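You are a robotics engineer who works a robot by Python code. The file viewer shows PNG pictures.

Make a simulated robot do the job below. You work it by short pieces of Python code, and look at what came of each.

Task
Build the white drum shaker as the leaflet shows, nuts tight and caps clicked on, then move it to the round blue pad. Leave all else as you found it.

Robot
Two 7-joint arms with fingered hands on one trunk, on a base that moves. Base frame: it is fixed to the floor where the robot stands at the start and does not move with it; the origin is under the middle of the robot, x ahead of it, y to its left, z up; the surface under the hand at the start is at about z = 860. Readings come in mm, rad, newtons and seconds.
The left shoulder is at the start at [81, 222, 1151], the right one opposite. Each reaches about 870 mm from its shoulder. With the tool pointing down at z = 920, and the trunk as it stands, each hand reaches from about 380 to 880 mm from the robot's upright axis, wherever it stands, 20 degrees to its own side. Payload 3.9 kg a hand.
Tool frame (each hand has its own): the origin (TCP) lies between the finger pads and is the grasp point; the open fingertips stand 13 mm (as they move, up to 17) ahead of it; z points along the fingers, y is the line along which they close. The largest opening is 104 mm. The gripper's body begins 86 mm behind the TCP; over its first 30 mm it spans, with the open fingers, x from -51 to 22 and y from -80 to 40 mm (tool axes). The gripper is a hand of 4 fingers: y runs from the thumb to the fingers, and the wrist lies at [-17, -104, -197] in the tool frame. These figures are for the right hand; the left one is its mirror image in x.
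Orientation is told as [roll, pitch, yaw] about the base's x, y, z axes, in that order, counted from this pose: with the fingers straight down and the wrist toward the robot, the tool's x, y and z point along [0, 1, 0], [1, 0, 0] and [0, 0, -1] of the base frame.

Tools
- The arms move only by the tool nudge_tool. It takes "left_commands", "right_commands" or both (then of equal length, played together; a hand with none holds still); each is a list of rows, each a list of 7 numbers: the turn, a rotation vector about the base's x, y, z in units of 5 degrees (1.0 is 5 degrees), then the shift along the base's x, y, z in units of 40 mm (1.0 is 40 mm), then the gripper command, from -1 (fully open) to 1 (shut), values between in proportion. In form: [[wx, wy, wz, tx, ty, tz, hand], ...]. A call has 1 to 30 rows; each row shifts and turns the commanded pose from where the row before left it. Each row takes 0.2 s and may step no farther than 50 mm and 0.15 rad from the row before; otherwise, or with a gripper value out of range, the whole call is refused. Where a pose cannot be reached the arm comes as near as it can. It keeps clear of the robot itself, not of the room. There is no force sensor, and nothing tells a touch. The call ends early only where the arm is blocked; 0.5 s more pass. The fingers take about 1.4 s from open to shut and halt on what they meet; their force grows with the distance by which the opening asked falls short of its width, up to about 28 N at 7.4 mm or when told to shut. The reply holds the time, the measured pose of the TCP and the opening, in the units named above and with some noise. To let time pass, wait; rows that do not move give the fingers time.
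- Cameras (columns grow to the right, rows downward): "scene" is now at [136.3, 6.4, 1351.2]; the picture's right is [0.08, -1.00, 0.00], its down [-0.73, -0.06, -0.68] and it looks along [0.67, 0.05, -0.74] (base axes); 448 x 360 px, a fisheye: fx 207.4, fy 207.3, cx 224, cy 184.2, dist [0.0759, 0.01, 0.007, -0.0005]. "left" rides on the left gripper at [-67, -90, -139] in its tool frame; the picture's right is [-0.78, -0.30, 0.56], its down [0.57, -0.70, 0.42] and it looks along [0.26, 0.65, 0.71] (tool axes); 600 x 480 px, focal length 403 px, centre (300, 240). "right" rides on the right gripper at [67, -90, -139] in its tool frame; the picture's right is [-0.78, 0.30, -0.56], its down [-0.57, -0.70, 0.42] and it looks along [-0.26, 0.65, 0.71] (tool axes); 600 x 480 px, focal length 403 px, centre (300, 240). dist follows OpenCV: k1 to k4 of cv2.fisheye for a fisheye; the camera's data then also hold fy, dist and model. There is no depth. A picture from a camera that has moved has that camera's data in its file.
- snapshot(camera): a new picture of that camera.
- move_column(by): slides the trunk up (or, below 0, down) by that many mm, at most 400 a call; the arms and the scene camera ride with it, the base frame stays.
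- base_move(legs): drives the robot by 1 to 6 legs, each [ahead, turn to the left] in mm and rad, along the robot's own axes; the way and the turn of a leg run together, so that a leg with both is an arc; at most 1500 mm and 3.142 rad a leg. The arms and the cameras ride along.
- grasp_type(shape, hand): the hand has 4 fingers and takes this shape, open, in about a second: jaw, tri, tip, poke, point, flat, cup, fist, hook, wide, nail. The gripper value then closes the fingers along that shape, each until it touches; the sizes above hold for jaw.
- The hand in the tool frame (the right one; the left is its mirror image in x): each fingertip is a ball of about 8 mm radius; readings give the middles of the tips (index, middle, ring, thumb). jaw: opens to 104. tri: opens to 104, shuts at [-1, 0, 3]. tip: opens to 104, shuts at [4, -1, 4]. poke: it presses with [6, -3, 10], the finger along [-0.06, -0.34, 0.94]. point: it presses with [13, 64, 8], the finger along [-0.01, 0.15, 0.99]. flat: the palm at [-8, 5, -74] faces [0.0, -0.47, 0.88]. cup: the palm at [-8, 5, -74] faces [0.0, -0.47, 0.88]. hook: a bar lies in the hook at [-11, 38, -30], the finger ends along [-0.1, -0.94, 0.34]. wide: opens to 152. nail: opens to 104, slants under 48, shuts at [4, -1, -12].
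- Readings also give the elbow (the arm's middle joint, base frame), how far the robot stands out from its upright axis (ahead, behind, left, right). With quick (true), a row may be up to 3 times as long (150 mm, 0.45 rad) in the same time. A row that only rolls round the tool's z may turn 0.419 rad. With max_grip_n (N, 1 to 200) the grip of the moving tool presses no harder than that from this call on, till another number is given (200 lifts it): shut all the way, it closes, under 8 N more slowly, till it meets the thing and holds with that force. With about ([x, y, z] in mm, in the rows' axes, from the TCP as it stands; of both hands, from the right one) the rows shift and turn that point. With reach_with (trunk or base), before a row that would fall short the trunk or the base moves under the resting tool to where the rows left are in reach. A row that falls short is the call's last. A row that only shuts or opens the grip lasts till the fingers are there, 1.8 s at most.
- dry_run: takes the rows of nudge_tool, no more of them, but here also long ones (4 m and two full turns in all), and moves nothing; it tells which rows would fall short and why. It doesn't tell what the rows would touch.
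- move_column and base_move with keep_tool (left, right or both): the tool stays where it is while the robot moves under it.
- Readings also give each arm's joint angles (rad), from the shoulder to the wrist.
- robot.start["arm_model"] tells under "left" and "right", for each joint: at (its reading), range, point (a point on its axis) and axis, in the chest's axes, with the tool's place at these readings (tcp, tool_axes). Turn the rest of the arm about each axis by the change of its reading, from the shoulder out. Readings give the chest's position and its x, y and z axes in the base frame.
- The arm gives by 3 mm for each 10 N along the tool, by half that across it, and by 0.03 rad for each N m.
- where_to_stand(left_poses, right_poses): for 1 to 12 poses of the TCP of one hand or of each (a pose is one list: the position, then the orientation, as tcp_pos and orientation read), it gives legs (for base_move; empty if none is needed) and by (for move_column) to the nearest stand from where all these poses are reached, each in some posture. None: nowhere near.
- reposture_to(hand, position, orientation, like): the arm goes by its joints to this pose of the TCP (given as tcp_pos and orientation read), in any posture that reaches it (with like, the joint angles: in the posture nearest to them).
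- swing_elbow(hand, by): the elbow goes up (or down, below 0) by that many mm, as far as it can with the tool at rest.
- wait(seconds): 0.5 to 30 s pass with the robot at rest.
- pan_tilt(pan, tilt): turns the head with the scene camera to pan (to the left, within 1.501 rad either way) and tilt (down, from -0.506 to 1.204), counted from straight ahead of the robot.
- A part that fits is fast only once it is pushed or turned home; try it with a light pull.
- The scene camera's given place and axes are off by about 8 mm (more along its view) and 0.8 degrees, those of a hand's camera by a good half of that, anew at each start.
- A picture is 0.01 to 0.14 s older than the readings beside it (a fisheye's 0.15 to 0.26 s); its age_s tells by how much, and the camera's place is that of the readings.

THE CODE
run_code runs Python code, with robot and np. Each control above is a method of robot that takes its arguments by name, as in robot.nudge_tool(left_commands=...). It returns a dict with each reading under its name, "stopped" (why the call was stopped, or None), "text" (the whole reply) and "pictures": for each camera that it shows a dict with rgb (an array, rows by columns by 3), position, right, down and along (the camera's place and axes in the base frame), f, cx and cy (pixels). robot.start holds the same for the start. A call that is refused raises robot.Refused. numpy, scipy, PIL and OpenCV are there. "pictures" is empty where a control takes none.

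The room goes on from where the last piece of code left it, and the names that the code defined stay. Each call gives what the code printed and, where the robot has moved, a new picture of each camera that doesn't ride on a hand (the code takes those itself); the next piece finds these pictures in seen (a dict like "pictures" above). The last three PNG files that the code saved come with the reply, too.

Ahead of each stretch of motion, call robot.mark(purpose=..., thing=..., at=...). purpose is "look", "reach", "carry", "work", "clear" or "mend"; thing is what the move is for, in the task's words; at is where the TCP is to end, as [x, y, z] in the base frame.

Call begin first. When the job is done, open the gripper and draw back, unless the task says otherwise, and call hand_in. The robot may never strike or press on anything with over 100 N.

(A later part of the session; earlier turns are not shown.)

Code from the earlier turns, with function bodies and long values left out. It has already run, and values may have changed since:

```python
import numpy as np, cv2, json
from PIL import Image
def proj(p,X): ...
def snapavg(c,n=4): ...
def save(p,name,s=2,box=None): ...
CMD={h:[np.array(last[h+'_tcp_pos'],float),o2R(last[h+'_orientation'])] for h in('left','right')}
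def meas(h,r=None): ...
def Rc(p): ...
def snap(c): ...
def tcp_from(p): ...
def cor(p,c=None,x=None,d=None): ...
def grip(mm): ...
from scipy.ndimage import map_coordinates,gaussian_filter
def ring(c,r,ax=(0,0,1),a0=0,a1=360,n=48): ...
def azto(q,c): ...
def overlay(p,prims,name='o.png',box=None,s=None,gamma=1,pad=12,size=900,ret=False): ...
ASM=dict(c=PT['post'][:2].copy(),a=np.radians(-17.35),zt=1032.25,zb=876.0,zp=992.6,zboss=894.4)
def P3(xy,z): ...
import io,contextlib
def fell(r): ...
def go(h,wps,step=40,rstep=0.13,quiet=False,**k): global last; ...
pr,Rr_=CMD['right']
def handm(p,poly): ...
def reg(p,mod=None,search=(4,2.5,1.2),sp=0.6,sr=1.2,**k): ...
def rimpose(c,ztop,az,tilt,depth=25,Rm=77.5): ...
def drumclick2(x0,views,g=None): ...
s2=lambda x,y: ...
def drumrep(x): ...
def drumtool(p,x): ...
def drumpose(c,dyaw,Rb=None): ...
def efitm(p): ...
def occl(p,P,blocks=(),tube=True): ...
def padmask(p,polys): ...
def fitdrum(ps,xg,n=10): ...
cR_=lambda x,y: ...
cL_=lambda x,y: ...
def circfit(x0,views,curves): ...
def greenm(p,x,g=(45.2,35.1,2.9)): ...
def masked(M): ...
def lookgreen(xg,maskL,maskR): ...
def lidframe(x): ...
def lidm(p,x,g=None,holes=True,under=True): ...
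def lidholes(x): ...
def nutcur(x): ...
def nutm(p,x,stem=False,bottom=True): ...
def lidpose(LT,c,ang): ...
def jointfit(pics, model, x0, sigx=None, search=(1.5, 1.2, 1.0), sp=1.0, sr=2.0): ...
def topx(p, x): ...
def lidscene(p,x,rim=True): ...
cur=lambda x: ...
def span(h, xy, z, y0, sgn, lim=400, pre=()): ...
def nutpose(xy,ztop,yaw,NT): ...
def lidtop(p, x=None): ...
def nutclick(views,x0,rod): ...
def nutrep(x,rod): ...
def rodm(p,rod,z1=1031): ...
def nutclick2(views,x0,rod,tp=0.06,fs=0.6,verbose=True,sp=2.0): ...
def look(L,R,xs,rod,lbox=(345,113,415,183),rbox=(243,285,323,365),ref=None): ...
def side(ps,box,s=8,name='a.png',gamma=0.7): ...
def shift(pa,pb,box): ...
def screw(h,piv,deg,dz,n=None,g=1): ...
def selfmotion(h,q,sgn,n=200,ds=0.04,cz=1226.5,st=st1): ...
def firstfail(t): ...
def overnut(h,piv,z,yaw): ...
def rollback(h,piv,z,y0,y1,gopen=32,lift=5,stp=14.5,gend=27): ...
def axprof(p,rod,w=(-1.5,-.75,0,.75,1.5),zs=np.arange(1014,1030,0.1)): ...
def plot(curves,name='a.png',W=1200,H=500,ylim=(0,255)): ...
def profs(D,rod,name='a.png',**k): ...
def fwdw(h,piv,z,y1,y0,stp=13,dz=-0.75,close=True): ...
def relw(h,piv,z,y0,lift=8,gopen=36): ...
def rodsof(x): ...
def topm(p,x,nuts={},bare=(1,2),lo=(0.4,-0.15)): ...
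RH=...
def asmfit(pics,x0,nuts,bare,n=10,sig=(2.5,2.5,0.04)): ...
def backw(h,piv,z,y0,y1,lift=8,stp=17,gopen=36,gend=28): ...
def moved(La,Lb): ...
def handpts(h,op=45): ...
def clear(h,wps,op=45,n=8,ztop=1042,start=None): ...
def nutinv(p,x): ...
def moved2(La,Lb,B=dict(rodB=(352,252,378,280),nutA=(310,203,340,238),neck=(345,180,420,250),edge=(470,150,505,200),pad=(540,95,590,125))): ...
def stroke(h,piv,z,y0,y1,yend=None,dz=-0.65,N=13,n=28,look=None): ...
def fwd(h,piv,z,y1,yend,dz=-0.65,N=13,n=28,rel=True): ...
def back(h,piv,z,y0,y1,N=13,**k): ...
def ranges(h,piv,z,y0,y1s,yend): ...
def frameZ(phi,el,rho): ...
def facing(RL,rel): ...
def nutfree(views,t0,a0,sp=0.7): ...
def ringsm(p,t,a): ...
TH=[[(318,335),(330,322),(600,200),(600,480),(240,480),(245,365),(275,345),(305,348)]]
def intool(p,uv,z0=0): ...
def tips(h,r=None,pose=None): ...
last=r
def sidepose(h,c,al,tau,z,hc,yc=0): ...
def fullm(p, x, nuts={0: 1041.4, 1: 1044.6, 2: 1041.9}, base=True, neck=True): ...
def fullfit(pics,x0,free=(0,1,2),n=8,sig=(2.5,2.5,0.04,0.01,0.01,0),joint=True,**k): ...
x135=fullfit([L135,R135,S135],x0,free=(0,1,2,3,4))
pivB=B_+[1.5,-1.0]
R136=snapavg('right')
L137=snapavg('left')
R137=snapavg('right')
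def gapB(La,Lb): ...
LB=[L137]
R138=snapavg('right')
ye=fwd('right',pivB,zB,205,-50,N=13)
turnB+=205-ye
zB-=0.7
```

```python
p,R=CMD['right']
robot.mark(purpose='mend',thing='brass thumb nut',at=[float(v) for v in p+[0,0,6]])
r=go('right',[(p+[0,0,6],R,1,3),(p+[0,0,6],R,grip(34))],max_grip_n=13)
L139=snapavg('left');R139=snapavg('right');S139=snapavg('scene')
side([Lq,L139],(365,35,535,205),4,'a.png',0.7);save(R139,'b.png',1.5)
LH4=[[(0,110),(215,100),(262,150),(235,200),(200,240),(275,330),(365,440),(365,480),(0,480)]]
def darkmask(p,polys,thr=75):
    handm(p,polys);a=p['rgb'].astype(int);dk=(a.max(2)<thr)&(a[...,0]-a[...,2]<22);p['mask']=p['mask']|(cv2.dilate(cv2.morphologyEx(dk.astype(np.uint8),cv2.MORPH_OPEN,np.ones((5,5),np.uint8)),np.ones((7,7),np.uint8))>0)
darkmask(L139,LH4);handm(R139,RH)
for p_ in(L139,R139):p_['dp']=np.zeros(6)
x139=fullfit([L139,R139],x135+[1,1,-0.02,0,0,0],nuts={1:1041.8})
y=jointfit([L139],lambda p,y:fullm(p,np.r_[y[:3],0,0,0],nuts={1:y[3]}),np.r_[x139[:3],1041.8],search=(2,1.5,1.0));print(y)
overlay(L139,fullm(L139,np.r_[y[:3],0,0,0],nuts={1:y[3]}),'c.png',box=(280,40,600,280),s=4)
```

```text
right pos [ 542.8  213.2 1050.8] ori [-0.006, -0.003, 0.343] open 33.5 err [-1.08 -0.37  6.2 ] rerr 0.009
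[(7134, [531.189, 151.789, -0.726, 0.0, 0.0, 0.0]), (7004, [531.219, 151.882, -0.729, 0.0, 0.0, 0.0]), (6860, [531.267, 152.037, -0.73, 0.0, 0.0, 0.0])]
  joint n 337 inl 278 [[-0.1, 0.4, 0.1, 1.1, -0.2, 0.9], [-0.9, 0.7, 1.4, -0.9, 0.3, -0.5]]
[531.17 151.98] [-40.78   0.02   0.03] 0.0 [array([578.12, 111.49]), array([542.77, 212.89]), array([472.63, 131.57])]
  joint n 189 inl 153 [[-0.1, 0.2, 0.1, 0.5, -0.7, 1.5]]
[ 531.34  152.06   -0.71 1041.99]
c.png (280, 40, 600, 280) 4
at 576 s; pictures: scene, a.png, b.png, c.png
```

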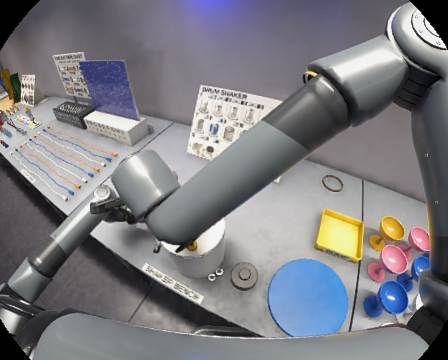

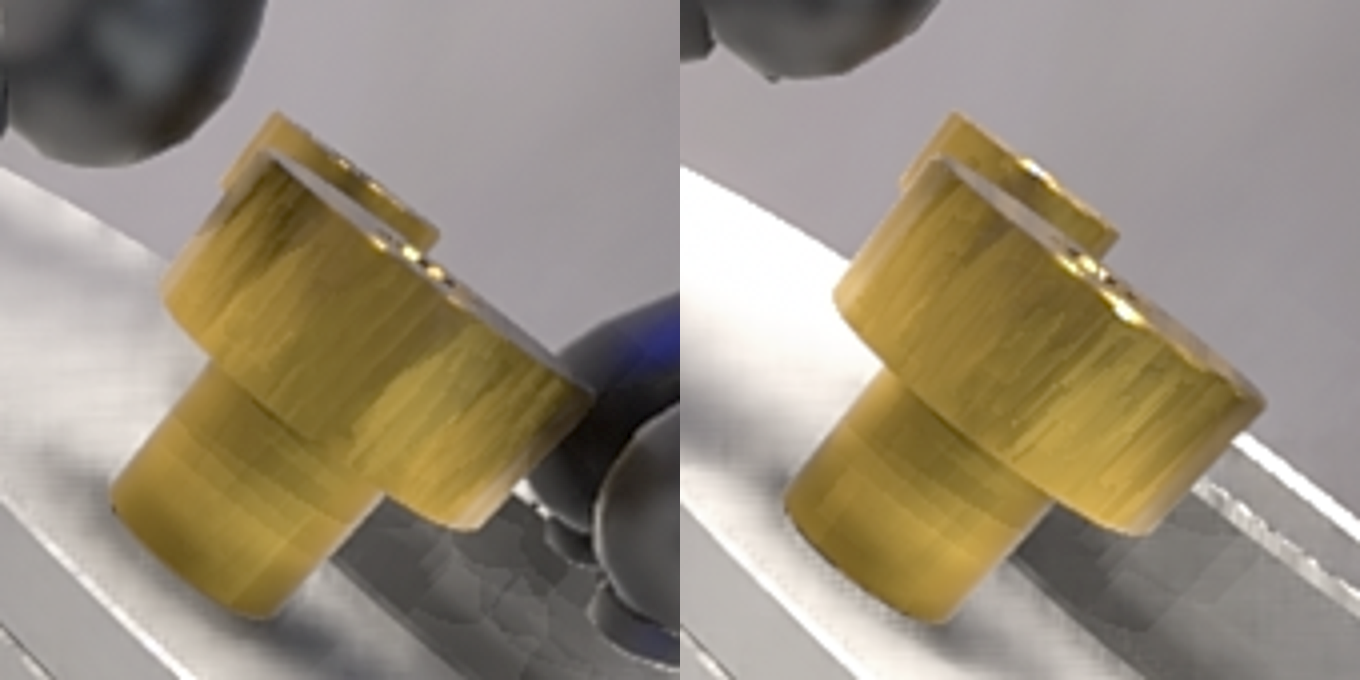

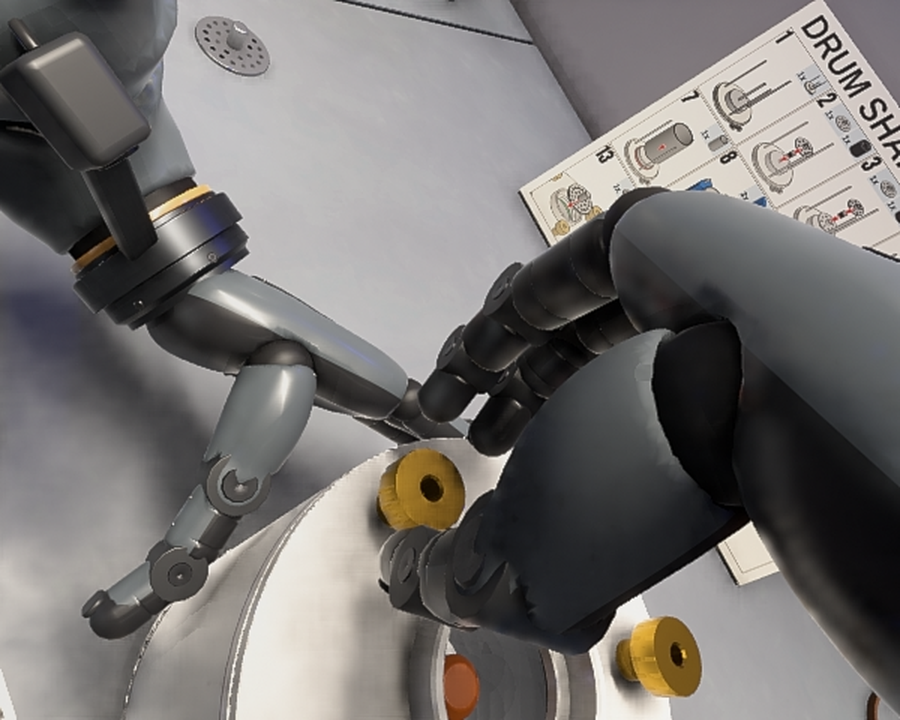

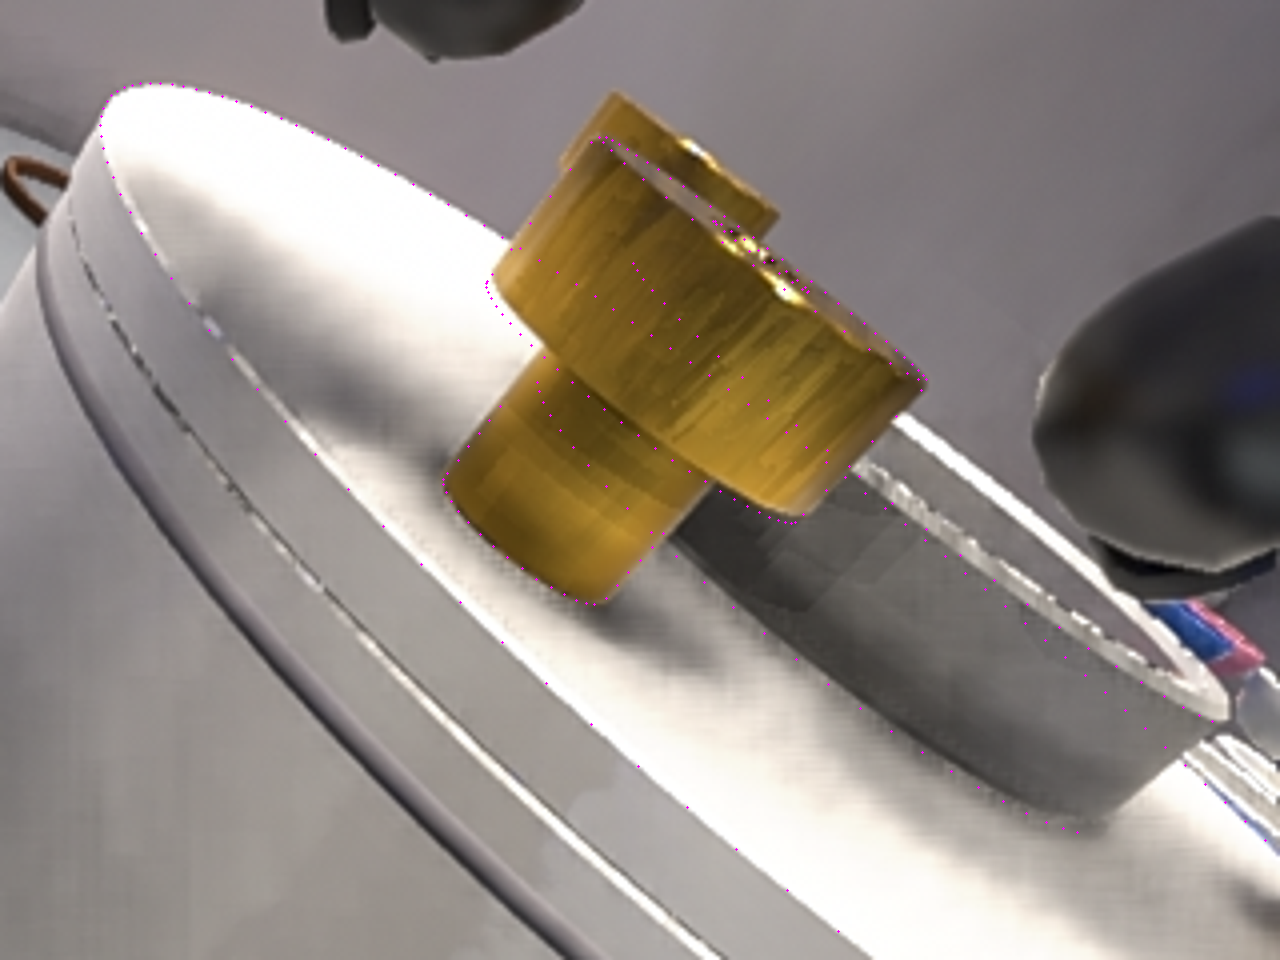

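```python
ASM['c']=x139[:2].copy();ASM['a']=x139[2];A_,B_,C_=rodsof(x139)
zs=[tcp_from(snap('right'))[0][2],last['right_tcp_pos'][2]];print(zs)
CMD['right'][0]=CMD['right'][0]+[0,0,6.0]
pivB=B_+[1.0,-0.3]
w=backw('right',pivB,1039.6,20,168,lift=11,gopen=34,gend=30)
robot.mark(purpose='work',thing='brass thumb nut',at=[float(v) for v in w[-1][0]])
r=go('right',w,rstep=0.41,max_grip_n=20)
L140=snapavg('left');R140=snapavg('right');handm(R140,TH)
save(L140,'a.png',4,box=(330,20,600,260));side([R136,R140],(243,280,333,365),8,'b.png',0.6);print(tcp_from(R140)[0])
```

```text
[np.float64(1052.3144361323666), 1050.8]
right pos [ 543.1  211.  1038.8] ori [-0.002, -0.007, 2.924] open 30.8 err [-0.69  0.25 -0.8 ] rerr 0.011
[ 543.85  211.87 1039.18]
at 579 s; pictures: scene, a.png, b.png
```

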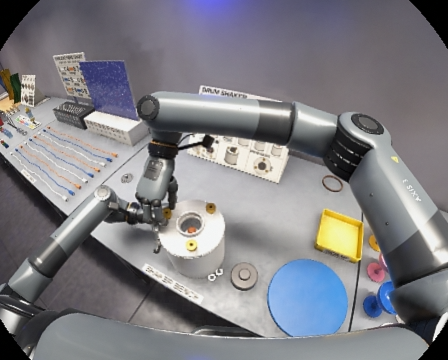

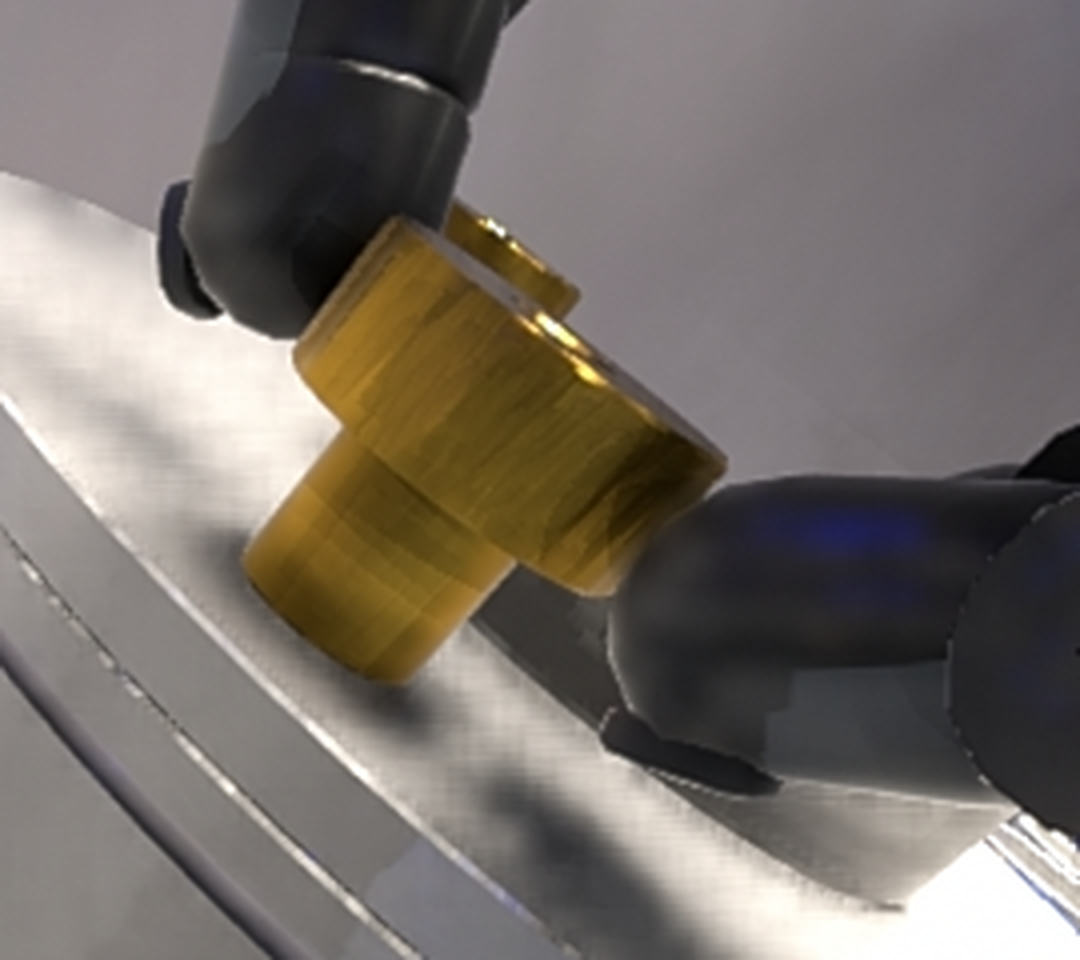

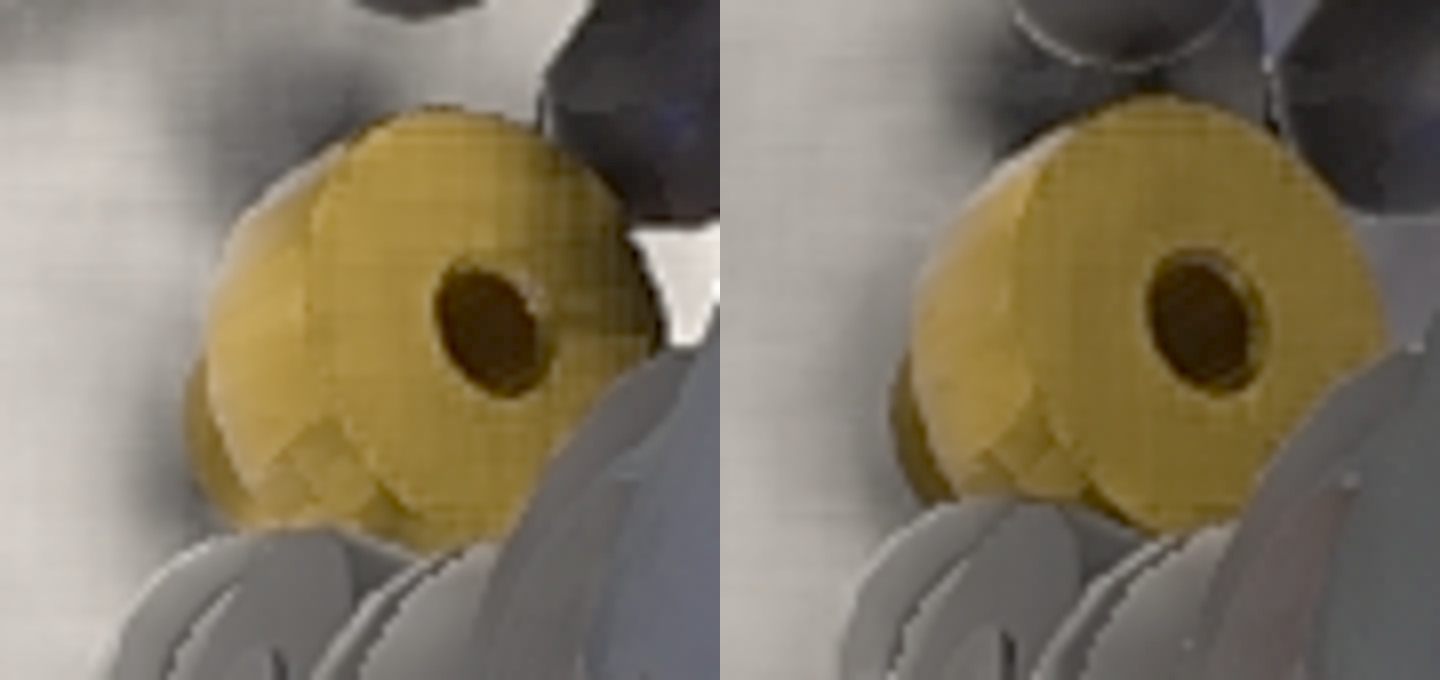

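```python
darkmask(L140,LH4);L140['dp']=L139['dp'].copy()
reg(L140,mod=lambda p:masked(fullm(p,x139,nuts={1:1042.0})),search=(2.5,1.5,1.2))
T=tips('right');q=cor(L140);M=[]
for t in T[[0,1,3]]:
    d=t-q['position'];d/=np.linalg.norm(d);M.append((L140,*ring(t,8,d,n=40)))
overlay(L140,M+nutm(L140,np.r_[B_,1042,0,0],stem=6),'a.png',box=(330,20,600,260),s=4,gamma=0.6)
print(intool(R140,(303.5,320.5),z0=-2)[0],last['right_fingertips'])
R140['dp']=np.zeros(6);handm(R140,RH);reg(R140,mod=lambda p:masked(fullm(p,x139,nuts={1:1042.0,2:1041.9,0:1041.4})),search=(4,2.5,1.2));t,Q=tcp_from(R140);t=t+Rc(R140)@R140['dp'][:3];print(t,Q.T@(P3(B_,1042)-t))
```

```text
reg left [ 0.09  0.06  0.27  0.98 -0.42  1.26] n 139 inl 111
a.png (330, 20, 600, 260) 4
[-0.58 -1.45 -2.66 -0.01 -0.01] [[9.3, 20.9, 3.5], [-10.1, 21.5, 4.0], [-30.1, -7.1, -54.0], [-0.2, -20.9, 1.5]]
  reg right [ 0.77 -1.13  0.4   1.46  1.23 -1.76] n 269 inl 143
[ 542.61  212.2  1039.81] [-0.71  0.01 -2.19]
at 579 s; pictures: a.png
```

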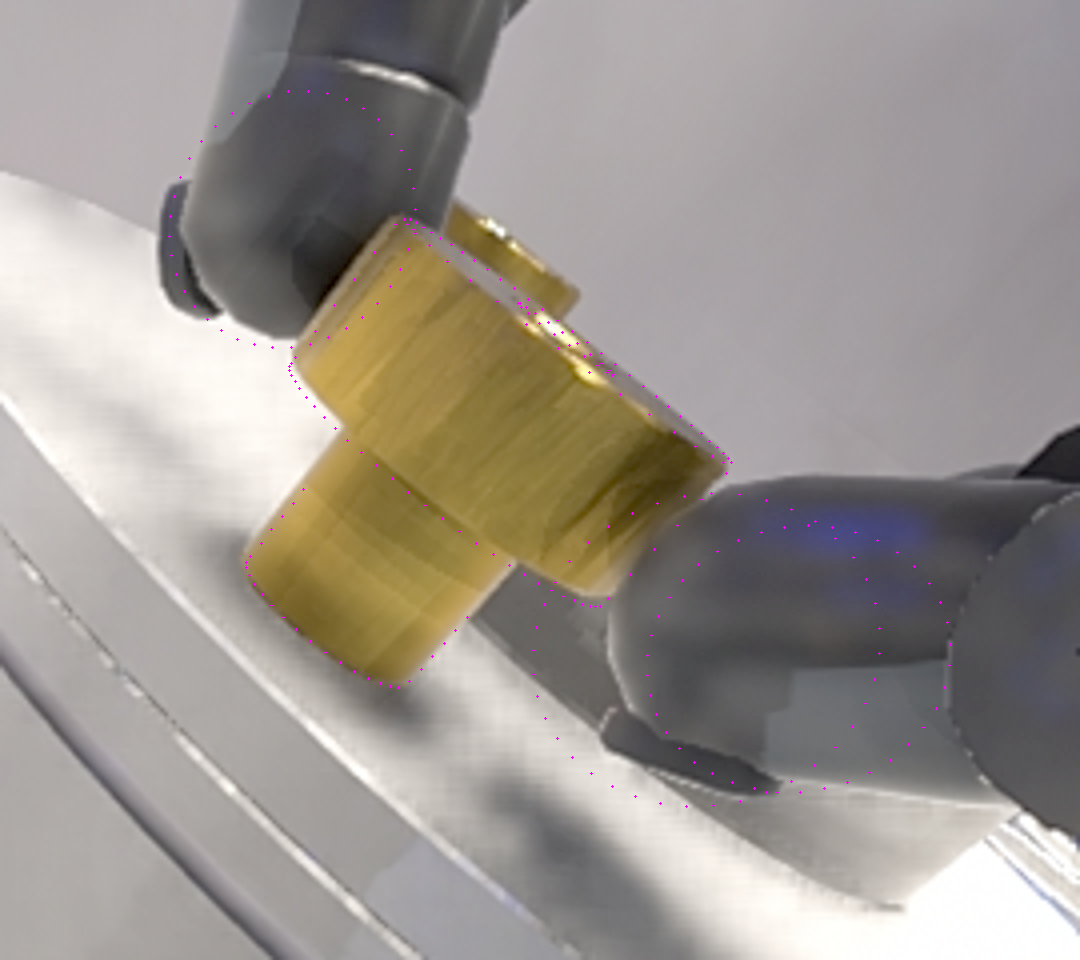

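```python
def snug(h,piv,z,y1,y0,N=20,close=False):
    w=fwdw(h,piv,z,y1,y0,stp=7.6,dz=0,close=close)
    if close:w=w[:1]*2+w[1:]
    r=go(h,w,rstep=0.41,max_grip_n=N);print('   yaw',y0,r[h+'_fingertips'][:2]+r[h+'_fingertips'][3:]);return r
def safeshift(a,b,box):
    try:return shift(a,b,box)
    except Exception:return 'far'
r=snug('right',pivB,1039.6,168,108,close=True)
L141=snapavg('left');R141=snapavg('right');print(safeshift(L140,L141,(285,55,335,115)),safeshift(L140,L141,(392,150,440,195)))
side([L140,L141],(365,35,535,205),4,'a.png',0.7);side([R140,R141],(243,280,333,365),8,'b.png',0.6)
```

```text
right pos [ 541.5  211.4 1039.9] ori [-0.003, 0.0, 1.878] open 16.5 err [-0.68 -0.25  0.3 ] rerr 0.008
   yaw 108 [[7.9, 14.2, 3.1], [-10.5, 15.5, 4.4], [0.2, -16.4, 2.9]]
(array([-0.22, -0.52]), 0.972) (array([-4.78, -0.04]), 0.706)
at 582 s; pictures: scene, a.png, b.png
```

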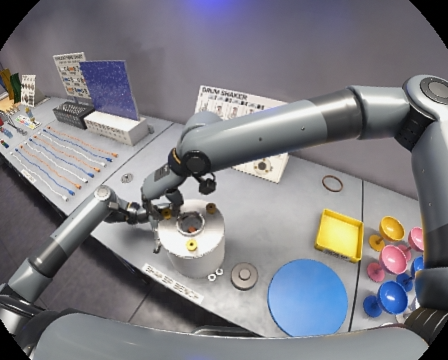

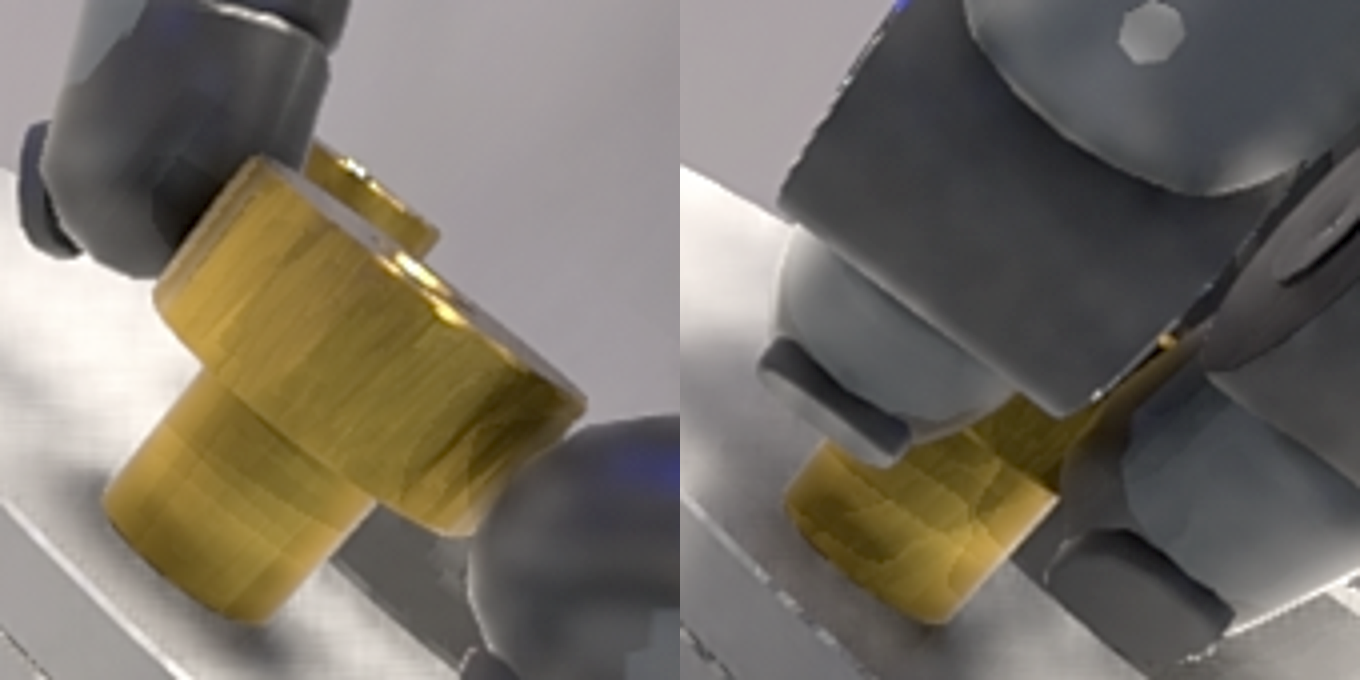

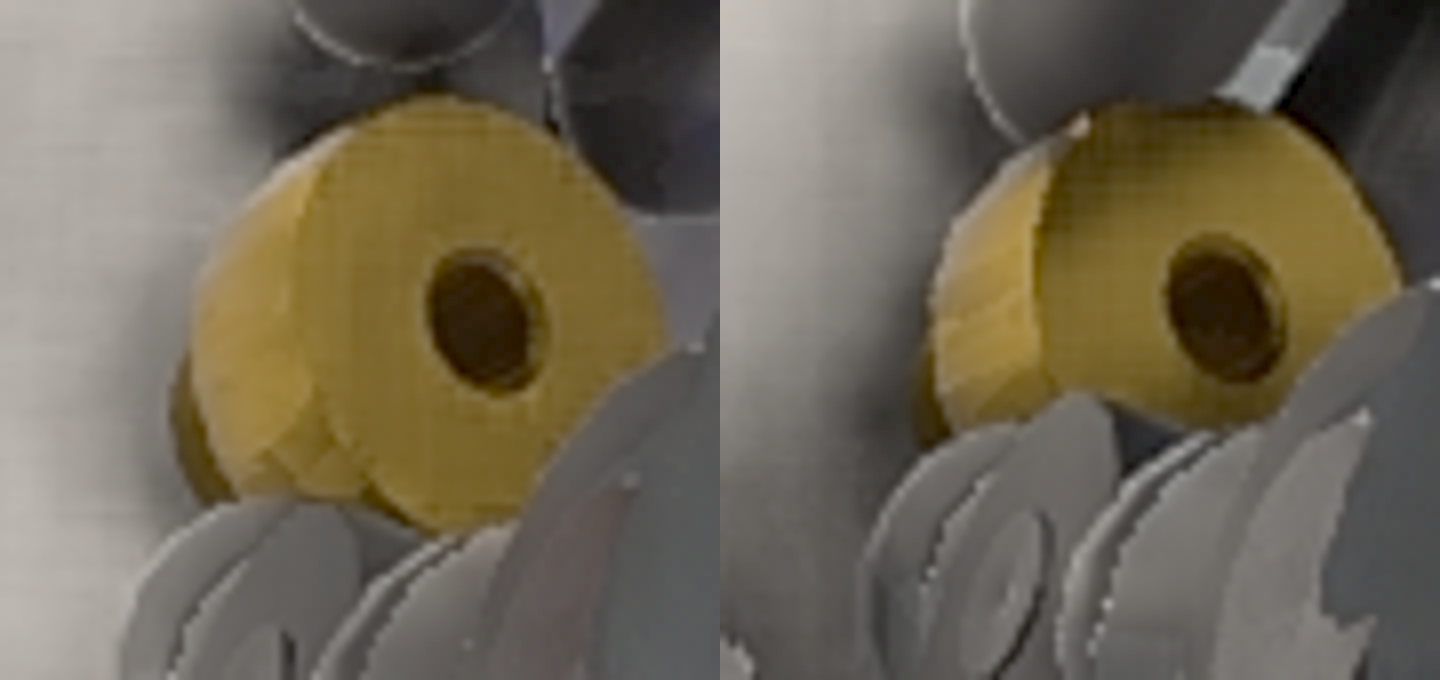

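```python
PL=[L141];PR=[R141];yy=108
for y0 in (68,33,3):
    r=snug('right',pivB,1039.6,yy,y0);yy=y0
    PL.append(snapavg('left'));PR.append(snapavg('right'));s=safeshift(L140,PL[-1],(285,55,335,115));print(s)
    f=r['right_fingertips'];e=meas('right')[0]-CMD['right'][0]
    if f[1][1]-f[0][1]>3.5 or np.abs(e).max()>3.5 or isinstance(s,str) or np.abs(s[0]).max()>3:break
side(PL,(365,35,535,205),2,'a.png',0.7);side(PR,(243,280,333,365),4,'b.png',0.6)
```

```text
right pos [ 539.9  213.8 1038.8] ori [0.001, -0.006, 1.181] open 16.7 err [-2.05  0.91 -0.8 ] rerr 0.008
   yaw 68 [[7.9, 14.2, 3.1], [-10.5, 15.5, 4.4], [0.2, -16.4, 2.9]]
(array([-2.07, -0.96]), 0.975)
right pos [ 542.3  214.2 1039. ] ori [0.001, -0.006, 0.569] open 16.5 err [-0.16  0.32 -0.6 ] rerr 0.009
   yaw 33 [[7.9, 14.2, 3.1], [-10.5, 15.5, 4.4], [-2.1, -16.9, 1.7]]
(array([-0.67, -0.94]), 0.844)
right pos [ 541.8  214.6 1038.9] ori [-0.003, -0.006, 0.05] open 16.4 err [-1.48  0.23 -0.7 ] rerr 0.007
   yaw 3 [[7.9, 14.2, 3.1], [-10.5, 15.5, 4.4], [-2.1, -16.9, 1.7]]
(array([ 0.26, -0.21]), 0.935)
at 586 s; pictures: scene, a.png, b.png
```

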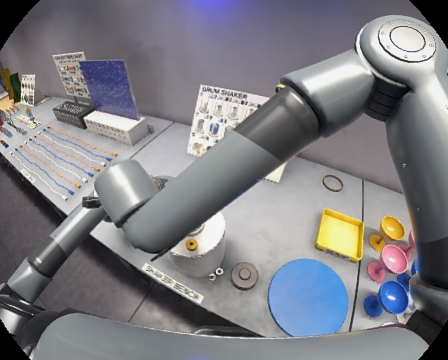

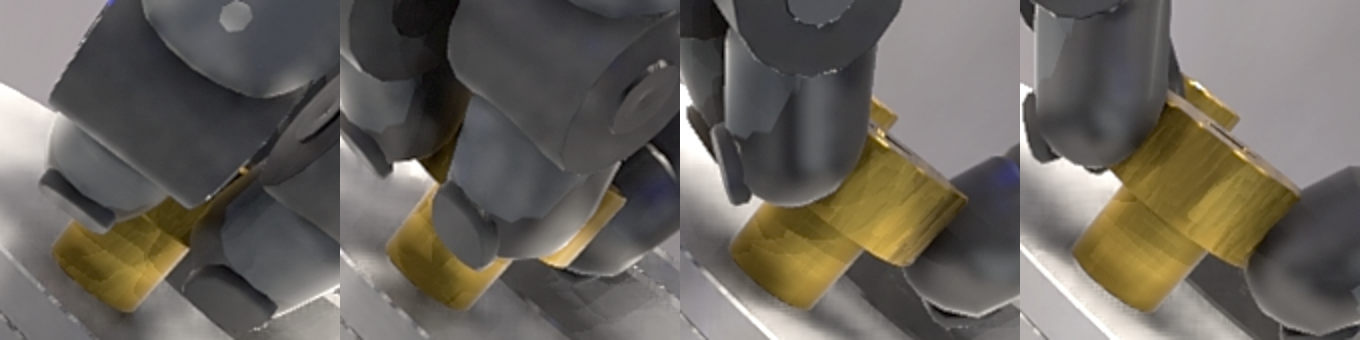

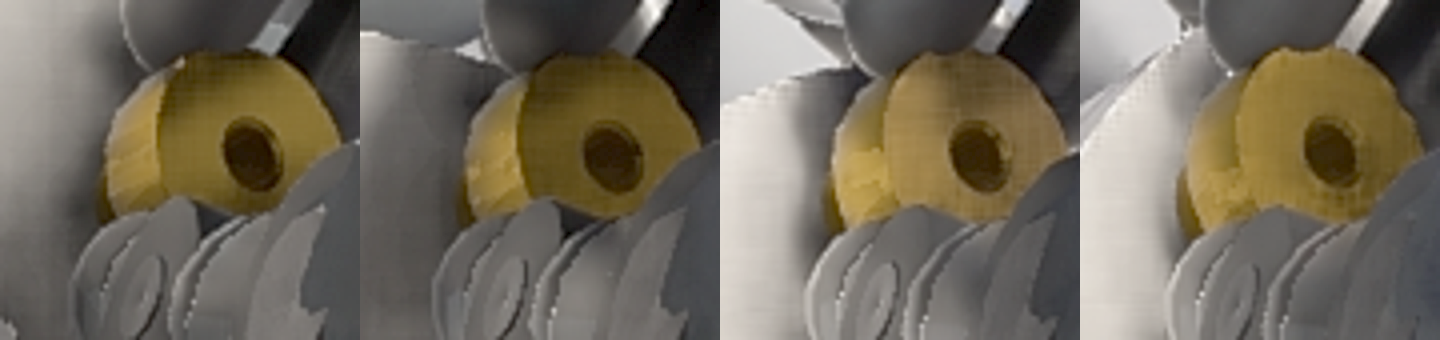

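```python
def unwrap(p,rod,zt,az0=-70,az1=70,s=6):
    q=cor(p);az=azto(q,P3(rod,0));A=np.radians(az+np.arange(az0,az1,0.15));Z=np.arange(zt,zt-10,-0.04)
    X=np.stack(np.broadcast_arrays(rod[0]+12.05*np.cos(A)[None],rod[1]+12.05*np.sin(A)[None],Z[:,None]),-1);uv=proj(q,X.reshape(-1,3))-0.5
    I=np.stack([map_coordinates(p['rgb'][...,k].astype(float),[uv[:,1],uv[:,0]],order=3) for k in range(3)],-1).reshape(len(Z),len(A),3);return I
def hp(I):
    g=np.log(I[...,:2].mean(-1).clip(5));return g-gaussian_filter(g,(30,18))
def regL(p,x,zt):
    darkmask(p,LH4,thr=110);p['dp']=L140['dp'].copy()
    with contextlib.redirect_stdout(io.StringIO()):reg(p,mod=lambda p:masked(fullm(p,x,nuts={1:zt})),search=(4,2.5,1.2),sp=1.5,sr=3)
U=[]
for p_ in (L140,PL[2],PL[3]):
    regL(p_,x139,1041.7);U.append(unwrap(p_,B_,1041.6))
Image.fromarray(np.vstack([np.hstack([(255*(u.clip(0,255)/255)**0.7),np.repeat((128+hp(u)*700).clip(0,255)[...,None],3,2)]) for u in U]).astype(np.uint8)).resize((1500,602)).save('a.png')
side(PL[2:],(405,65,525,185),6,'b.png',0.7)
```

```text
at 586 s; pictures: a.png, b.png
```

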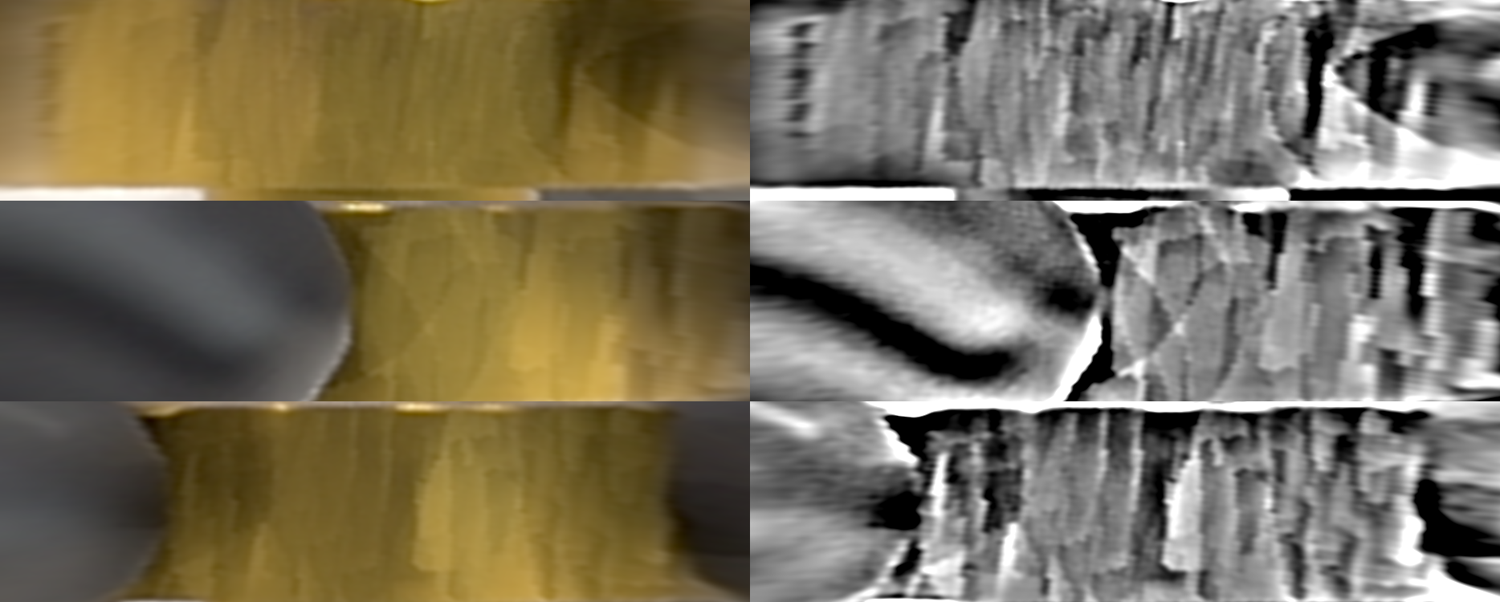

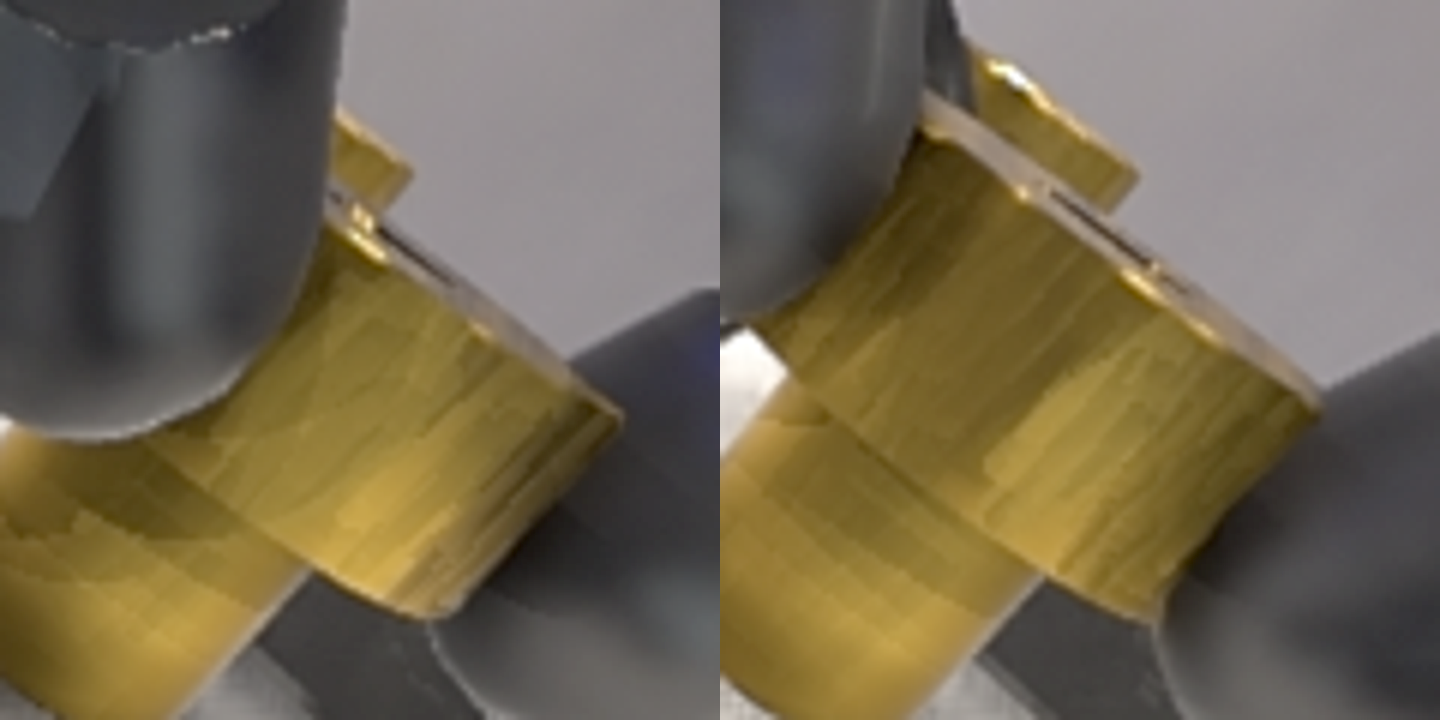

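```python
def fine(I):
    g=np.log(I[...,:2].mean(-1).clip(5));d=gaussian_filter(g,(8,2.5),order=(0,1));d=d-gaussian_filter(d,(20,12));n=np.sqrt(gaussian_filter(d**2,(25,25)))+1e-4
    ok=gaussian_filter(((I[...,0]-I[...,2])>35).astype(float),8)>0.98;ok[:25]=False;ok[-25:]=False;return np.tanh(d/n)*ok,ok
def rotcorr(Ia,Ib,rng=(-45,15)):
    a,ma=fine(Ia);b,mb=fine(Ib);out=[]
    for k in range(int(rng[0]/0.15),int(rng[1]/0.15)):
        best=-1
        for dv in(-6,0,6):
            bb=np.roll(b,(dv,-k),(0,1));m=ma&np.roll(mb,(dv,-k),(0,1))
            if m.sum()>5000:best=max(best,(a*bb)[m].sum()/np.sqrt((a[m]**2).sum()*(bb[m]**2).sum()))
        out.append((k*0.15,best))
    return np.array(out)
def peaks(o,n=4):
    i=[k for k in range(1,len(o)-1) if o[k,1]>o[k-1,1] and o[k,1]>=o[k+1,1]];i.sort(key=lambda k:-o[k,1]);return [(round(o[k,0],1),round(o[k,1],2)) for k in i[:n]]
print('33->3',peaks(rotcorr(U[1],U[2])))
L139u=unwrap(L139,B_,1042.0);L140u=unwrap(L140,B_,1042.0);print('control, nut not turned',peaks(rotcorr(L139u,L140u)))
```

```text
33->3 [(np.float64(-30.8), np.float64(0.17)), (np.float64(-8.4), np.float64(0.17)), (np.float64(-17.1), np.float64(0.16)), (np.float64(-22.6), np.float64(0.14))]
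control, nut not turned [(np.float64(0.4), np.float64(0.52)), (np.float64(-5.0), np.float64(0.15)), (np.float64(-22.0), np.float64(0.14)), (np.float64(-36.4), np.float64(0.08))]
at 586 s; pictures: none, as the robot has not moved
```

```python
r=snug('right',pivB,1039.6,3,-22)
L142=snapavg('left');R142=snapavg('right');regL(L142,x139,1041.6);U.append(unwrap(L142,B_,1041.6))
print(safeshift(L140,L142,(285,55,335,115)),peaks(rotcorr(U[2],U[3])))
side([PL[3],L142],(385,55,535,205),5,'a.png',0.7);side([PR[3],R142],(243,280,333,365),8,'b.png',0.6)
```

```text
right pos [ 544.3  216.  1039.1] ori [0.002, -0.002, -0.388] open 16.6 err [ 0.23  1.59 -0.5 ] rerr 0.005
   yaw -22 [[8.7, 13.2, 3.9], [-10.5, 15.5, 4.4], [4.1, -16.3, 2.7]]
(array([2.8 , 0.37]), 0.938) [(np.float64(2.1), np.float64(0.21)), (np.float64(-38.4), np.float64(0.18)), (np.float64(-18.2), np.float64(0.15)), (np.float64(8.2), np.float64(0.15))]
at 587 s; pictures: scene, a.png, b.png
```

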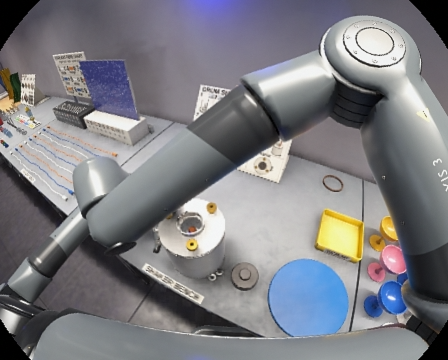

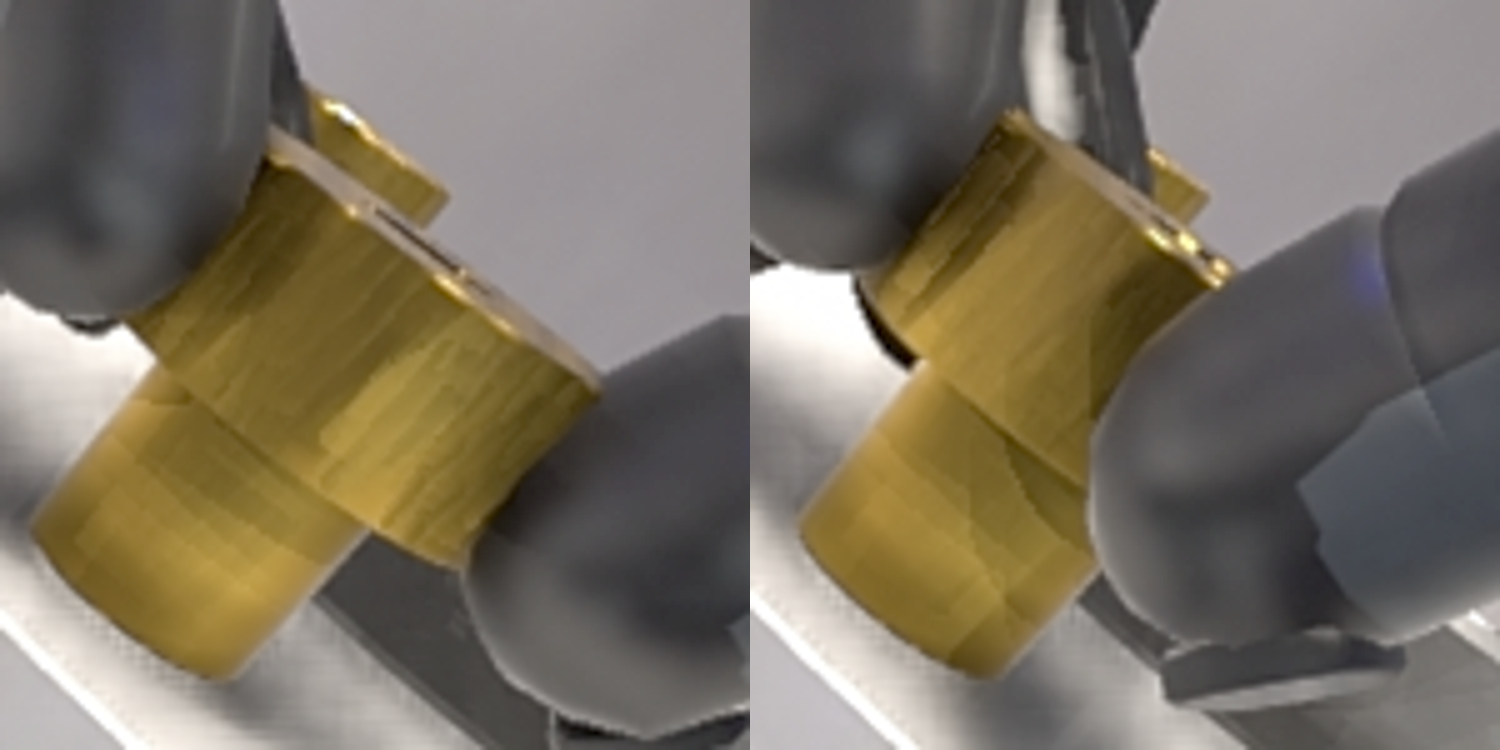

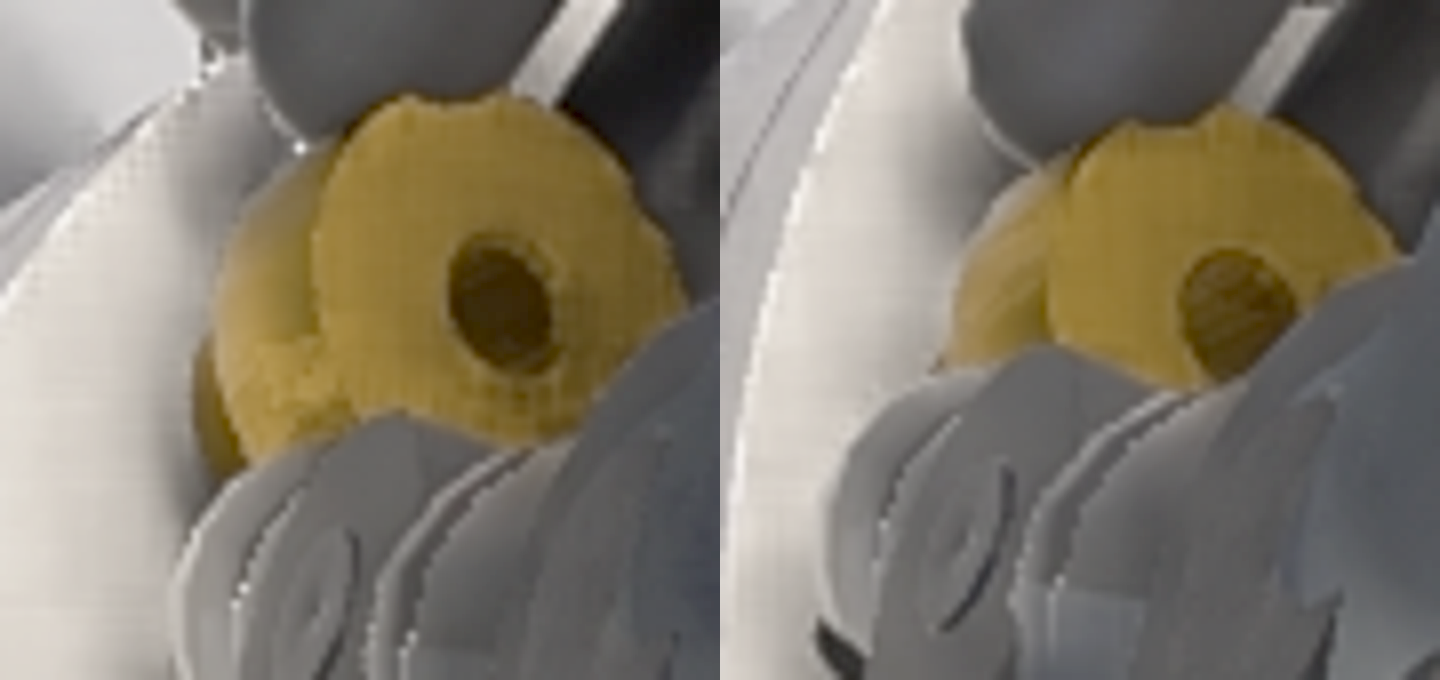

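```python
p,R=CMD['right']
r=go('right',[(p,R,grip(30)),(p+[0,0,10],R,grip(34))],max_grip_n=20)
L143=snapavg('left',8);R143=snapavg('right',8)
darkmask(L143,LH4,thr=110);handm(R143,RH);L143['dp']=L140['dp'].copy();R143['dp']=np.zeros(6)
y=jointfit([L143],lambda p,y:fullm(p,np.r_[y[:3],0,0,0],nuts={1:y[3]}),np.r_[x139[:3],1041.7],search=(3,2,1.5,1.0));print(y,rodsof(y))
side([L139,L143],(365,35,535,205),4,'a.png',0.7);side([R139,R143],(243,280,333,365),8,'b.png',0.6)
print([ (b,safeshift(L139,L143,b)) for b in ((385,135,420,175),(285,55,335,115),(470,30,525,75))])
U143=unwrap(L143,rodsof(y)[1],y[3]);print(peaks(rotcorr(U[3],U143)),peaks(rotcorr(U[2],U143)),peaks(rotcorr(U[1],U143,(-70,10))))
```

```text
right pos [ 542.2  214.5 1050.1] ori [-0.001, -0.002, -0.389] open 35.1 err [-1.87  0.09  0.5 ] rerr 0.006
  joint n 167 inl 143 [[0.0, -0.1, -0.0, -0.8, -0.9, 0.4]]
[ 531.52  152.94   -0.71 1041.91] [array([578.62, 112.62]), array([542.89, 213.88]), array([473.05, 132.31])]
[((385, 135, 420, 175), (array([-0.85,  0.2 ]), 0.899)), ((285, 55, 335, 115), (array([-1.37, -0.58]), 0.906)), ((470, 30, 525, 75), (array([ 5.49, -3.08]), 0.985))]
[(np.float64(-24.3), np.float64(0.2)), (np.float64(2.6), np.float64(0.16)), (np.float64(1.2), np.float64(0.16)), (np.float64(-8.1), np.float64(0.16))] [(np.float64(2.0), np.float64(0.25)), (np.float64(-15.6), np.float64(0.16)), (np.float64(-29.4), np.float64(0.13)), (np.float64(9.8), np.float64(0.12))] [(np.float64(-54.9), np.float64(0.2)), (np.float64(3.9), np.float64(0.19)), (np.float64(-7.5), np.float64(0.18)), (np.float64(-21.3), np.float64(0.15))]
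at 589 s; pictures: scene, a.png, b.png
```

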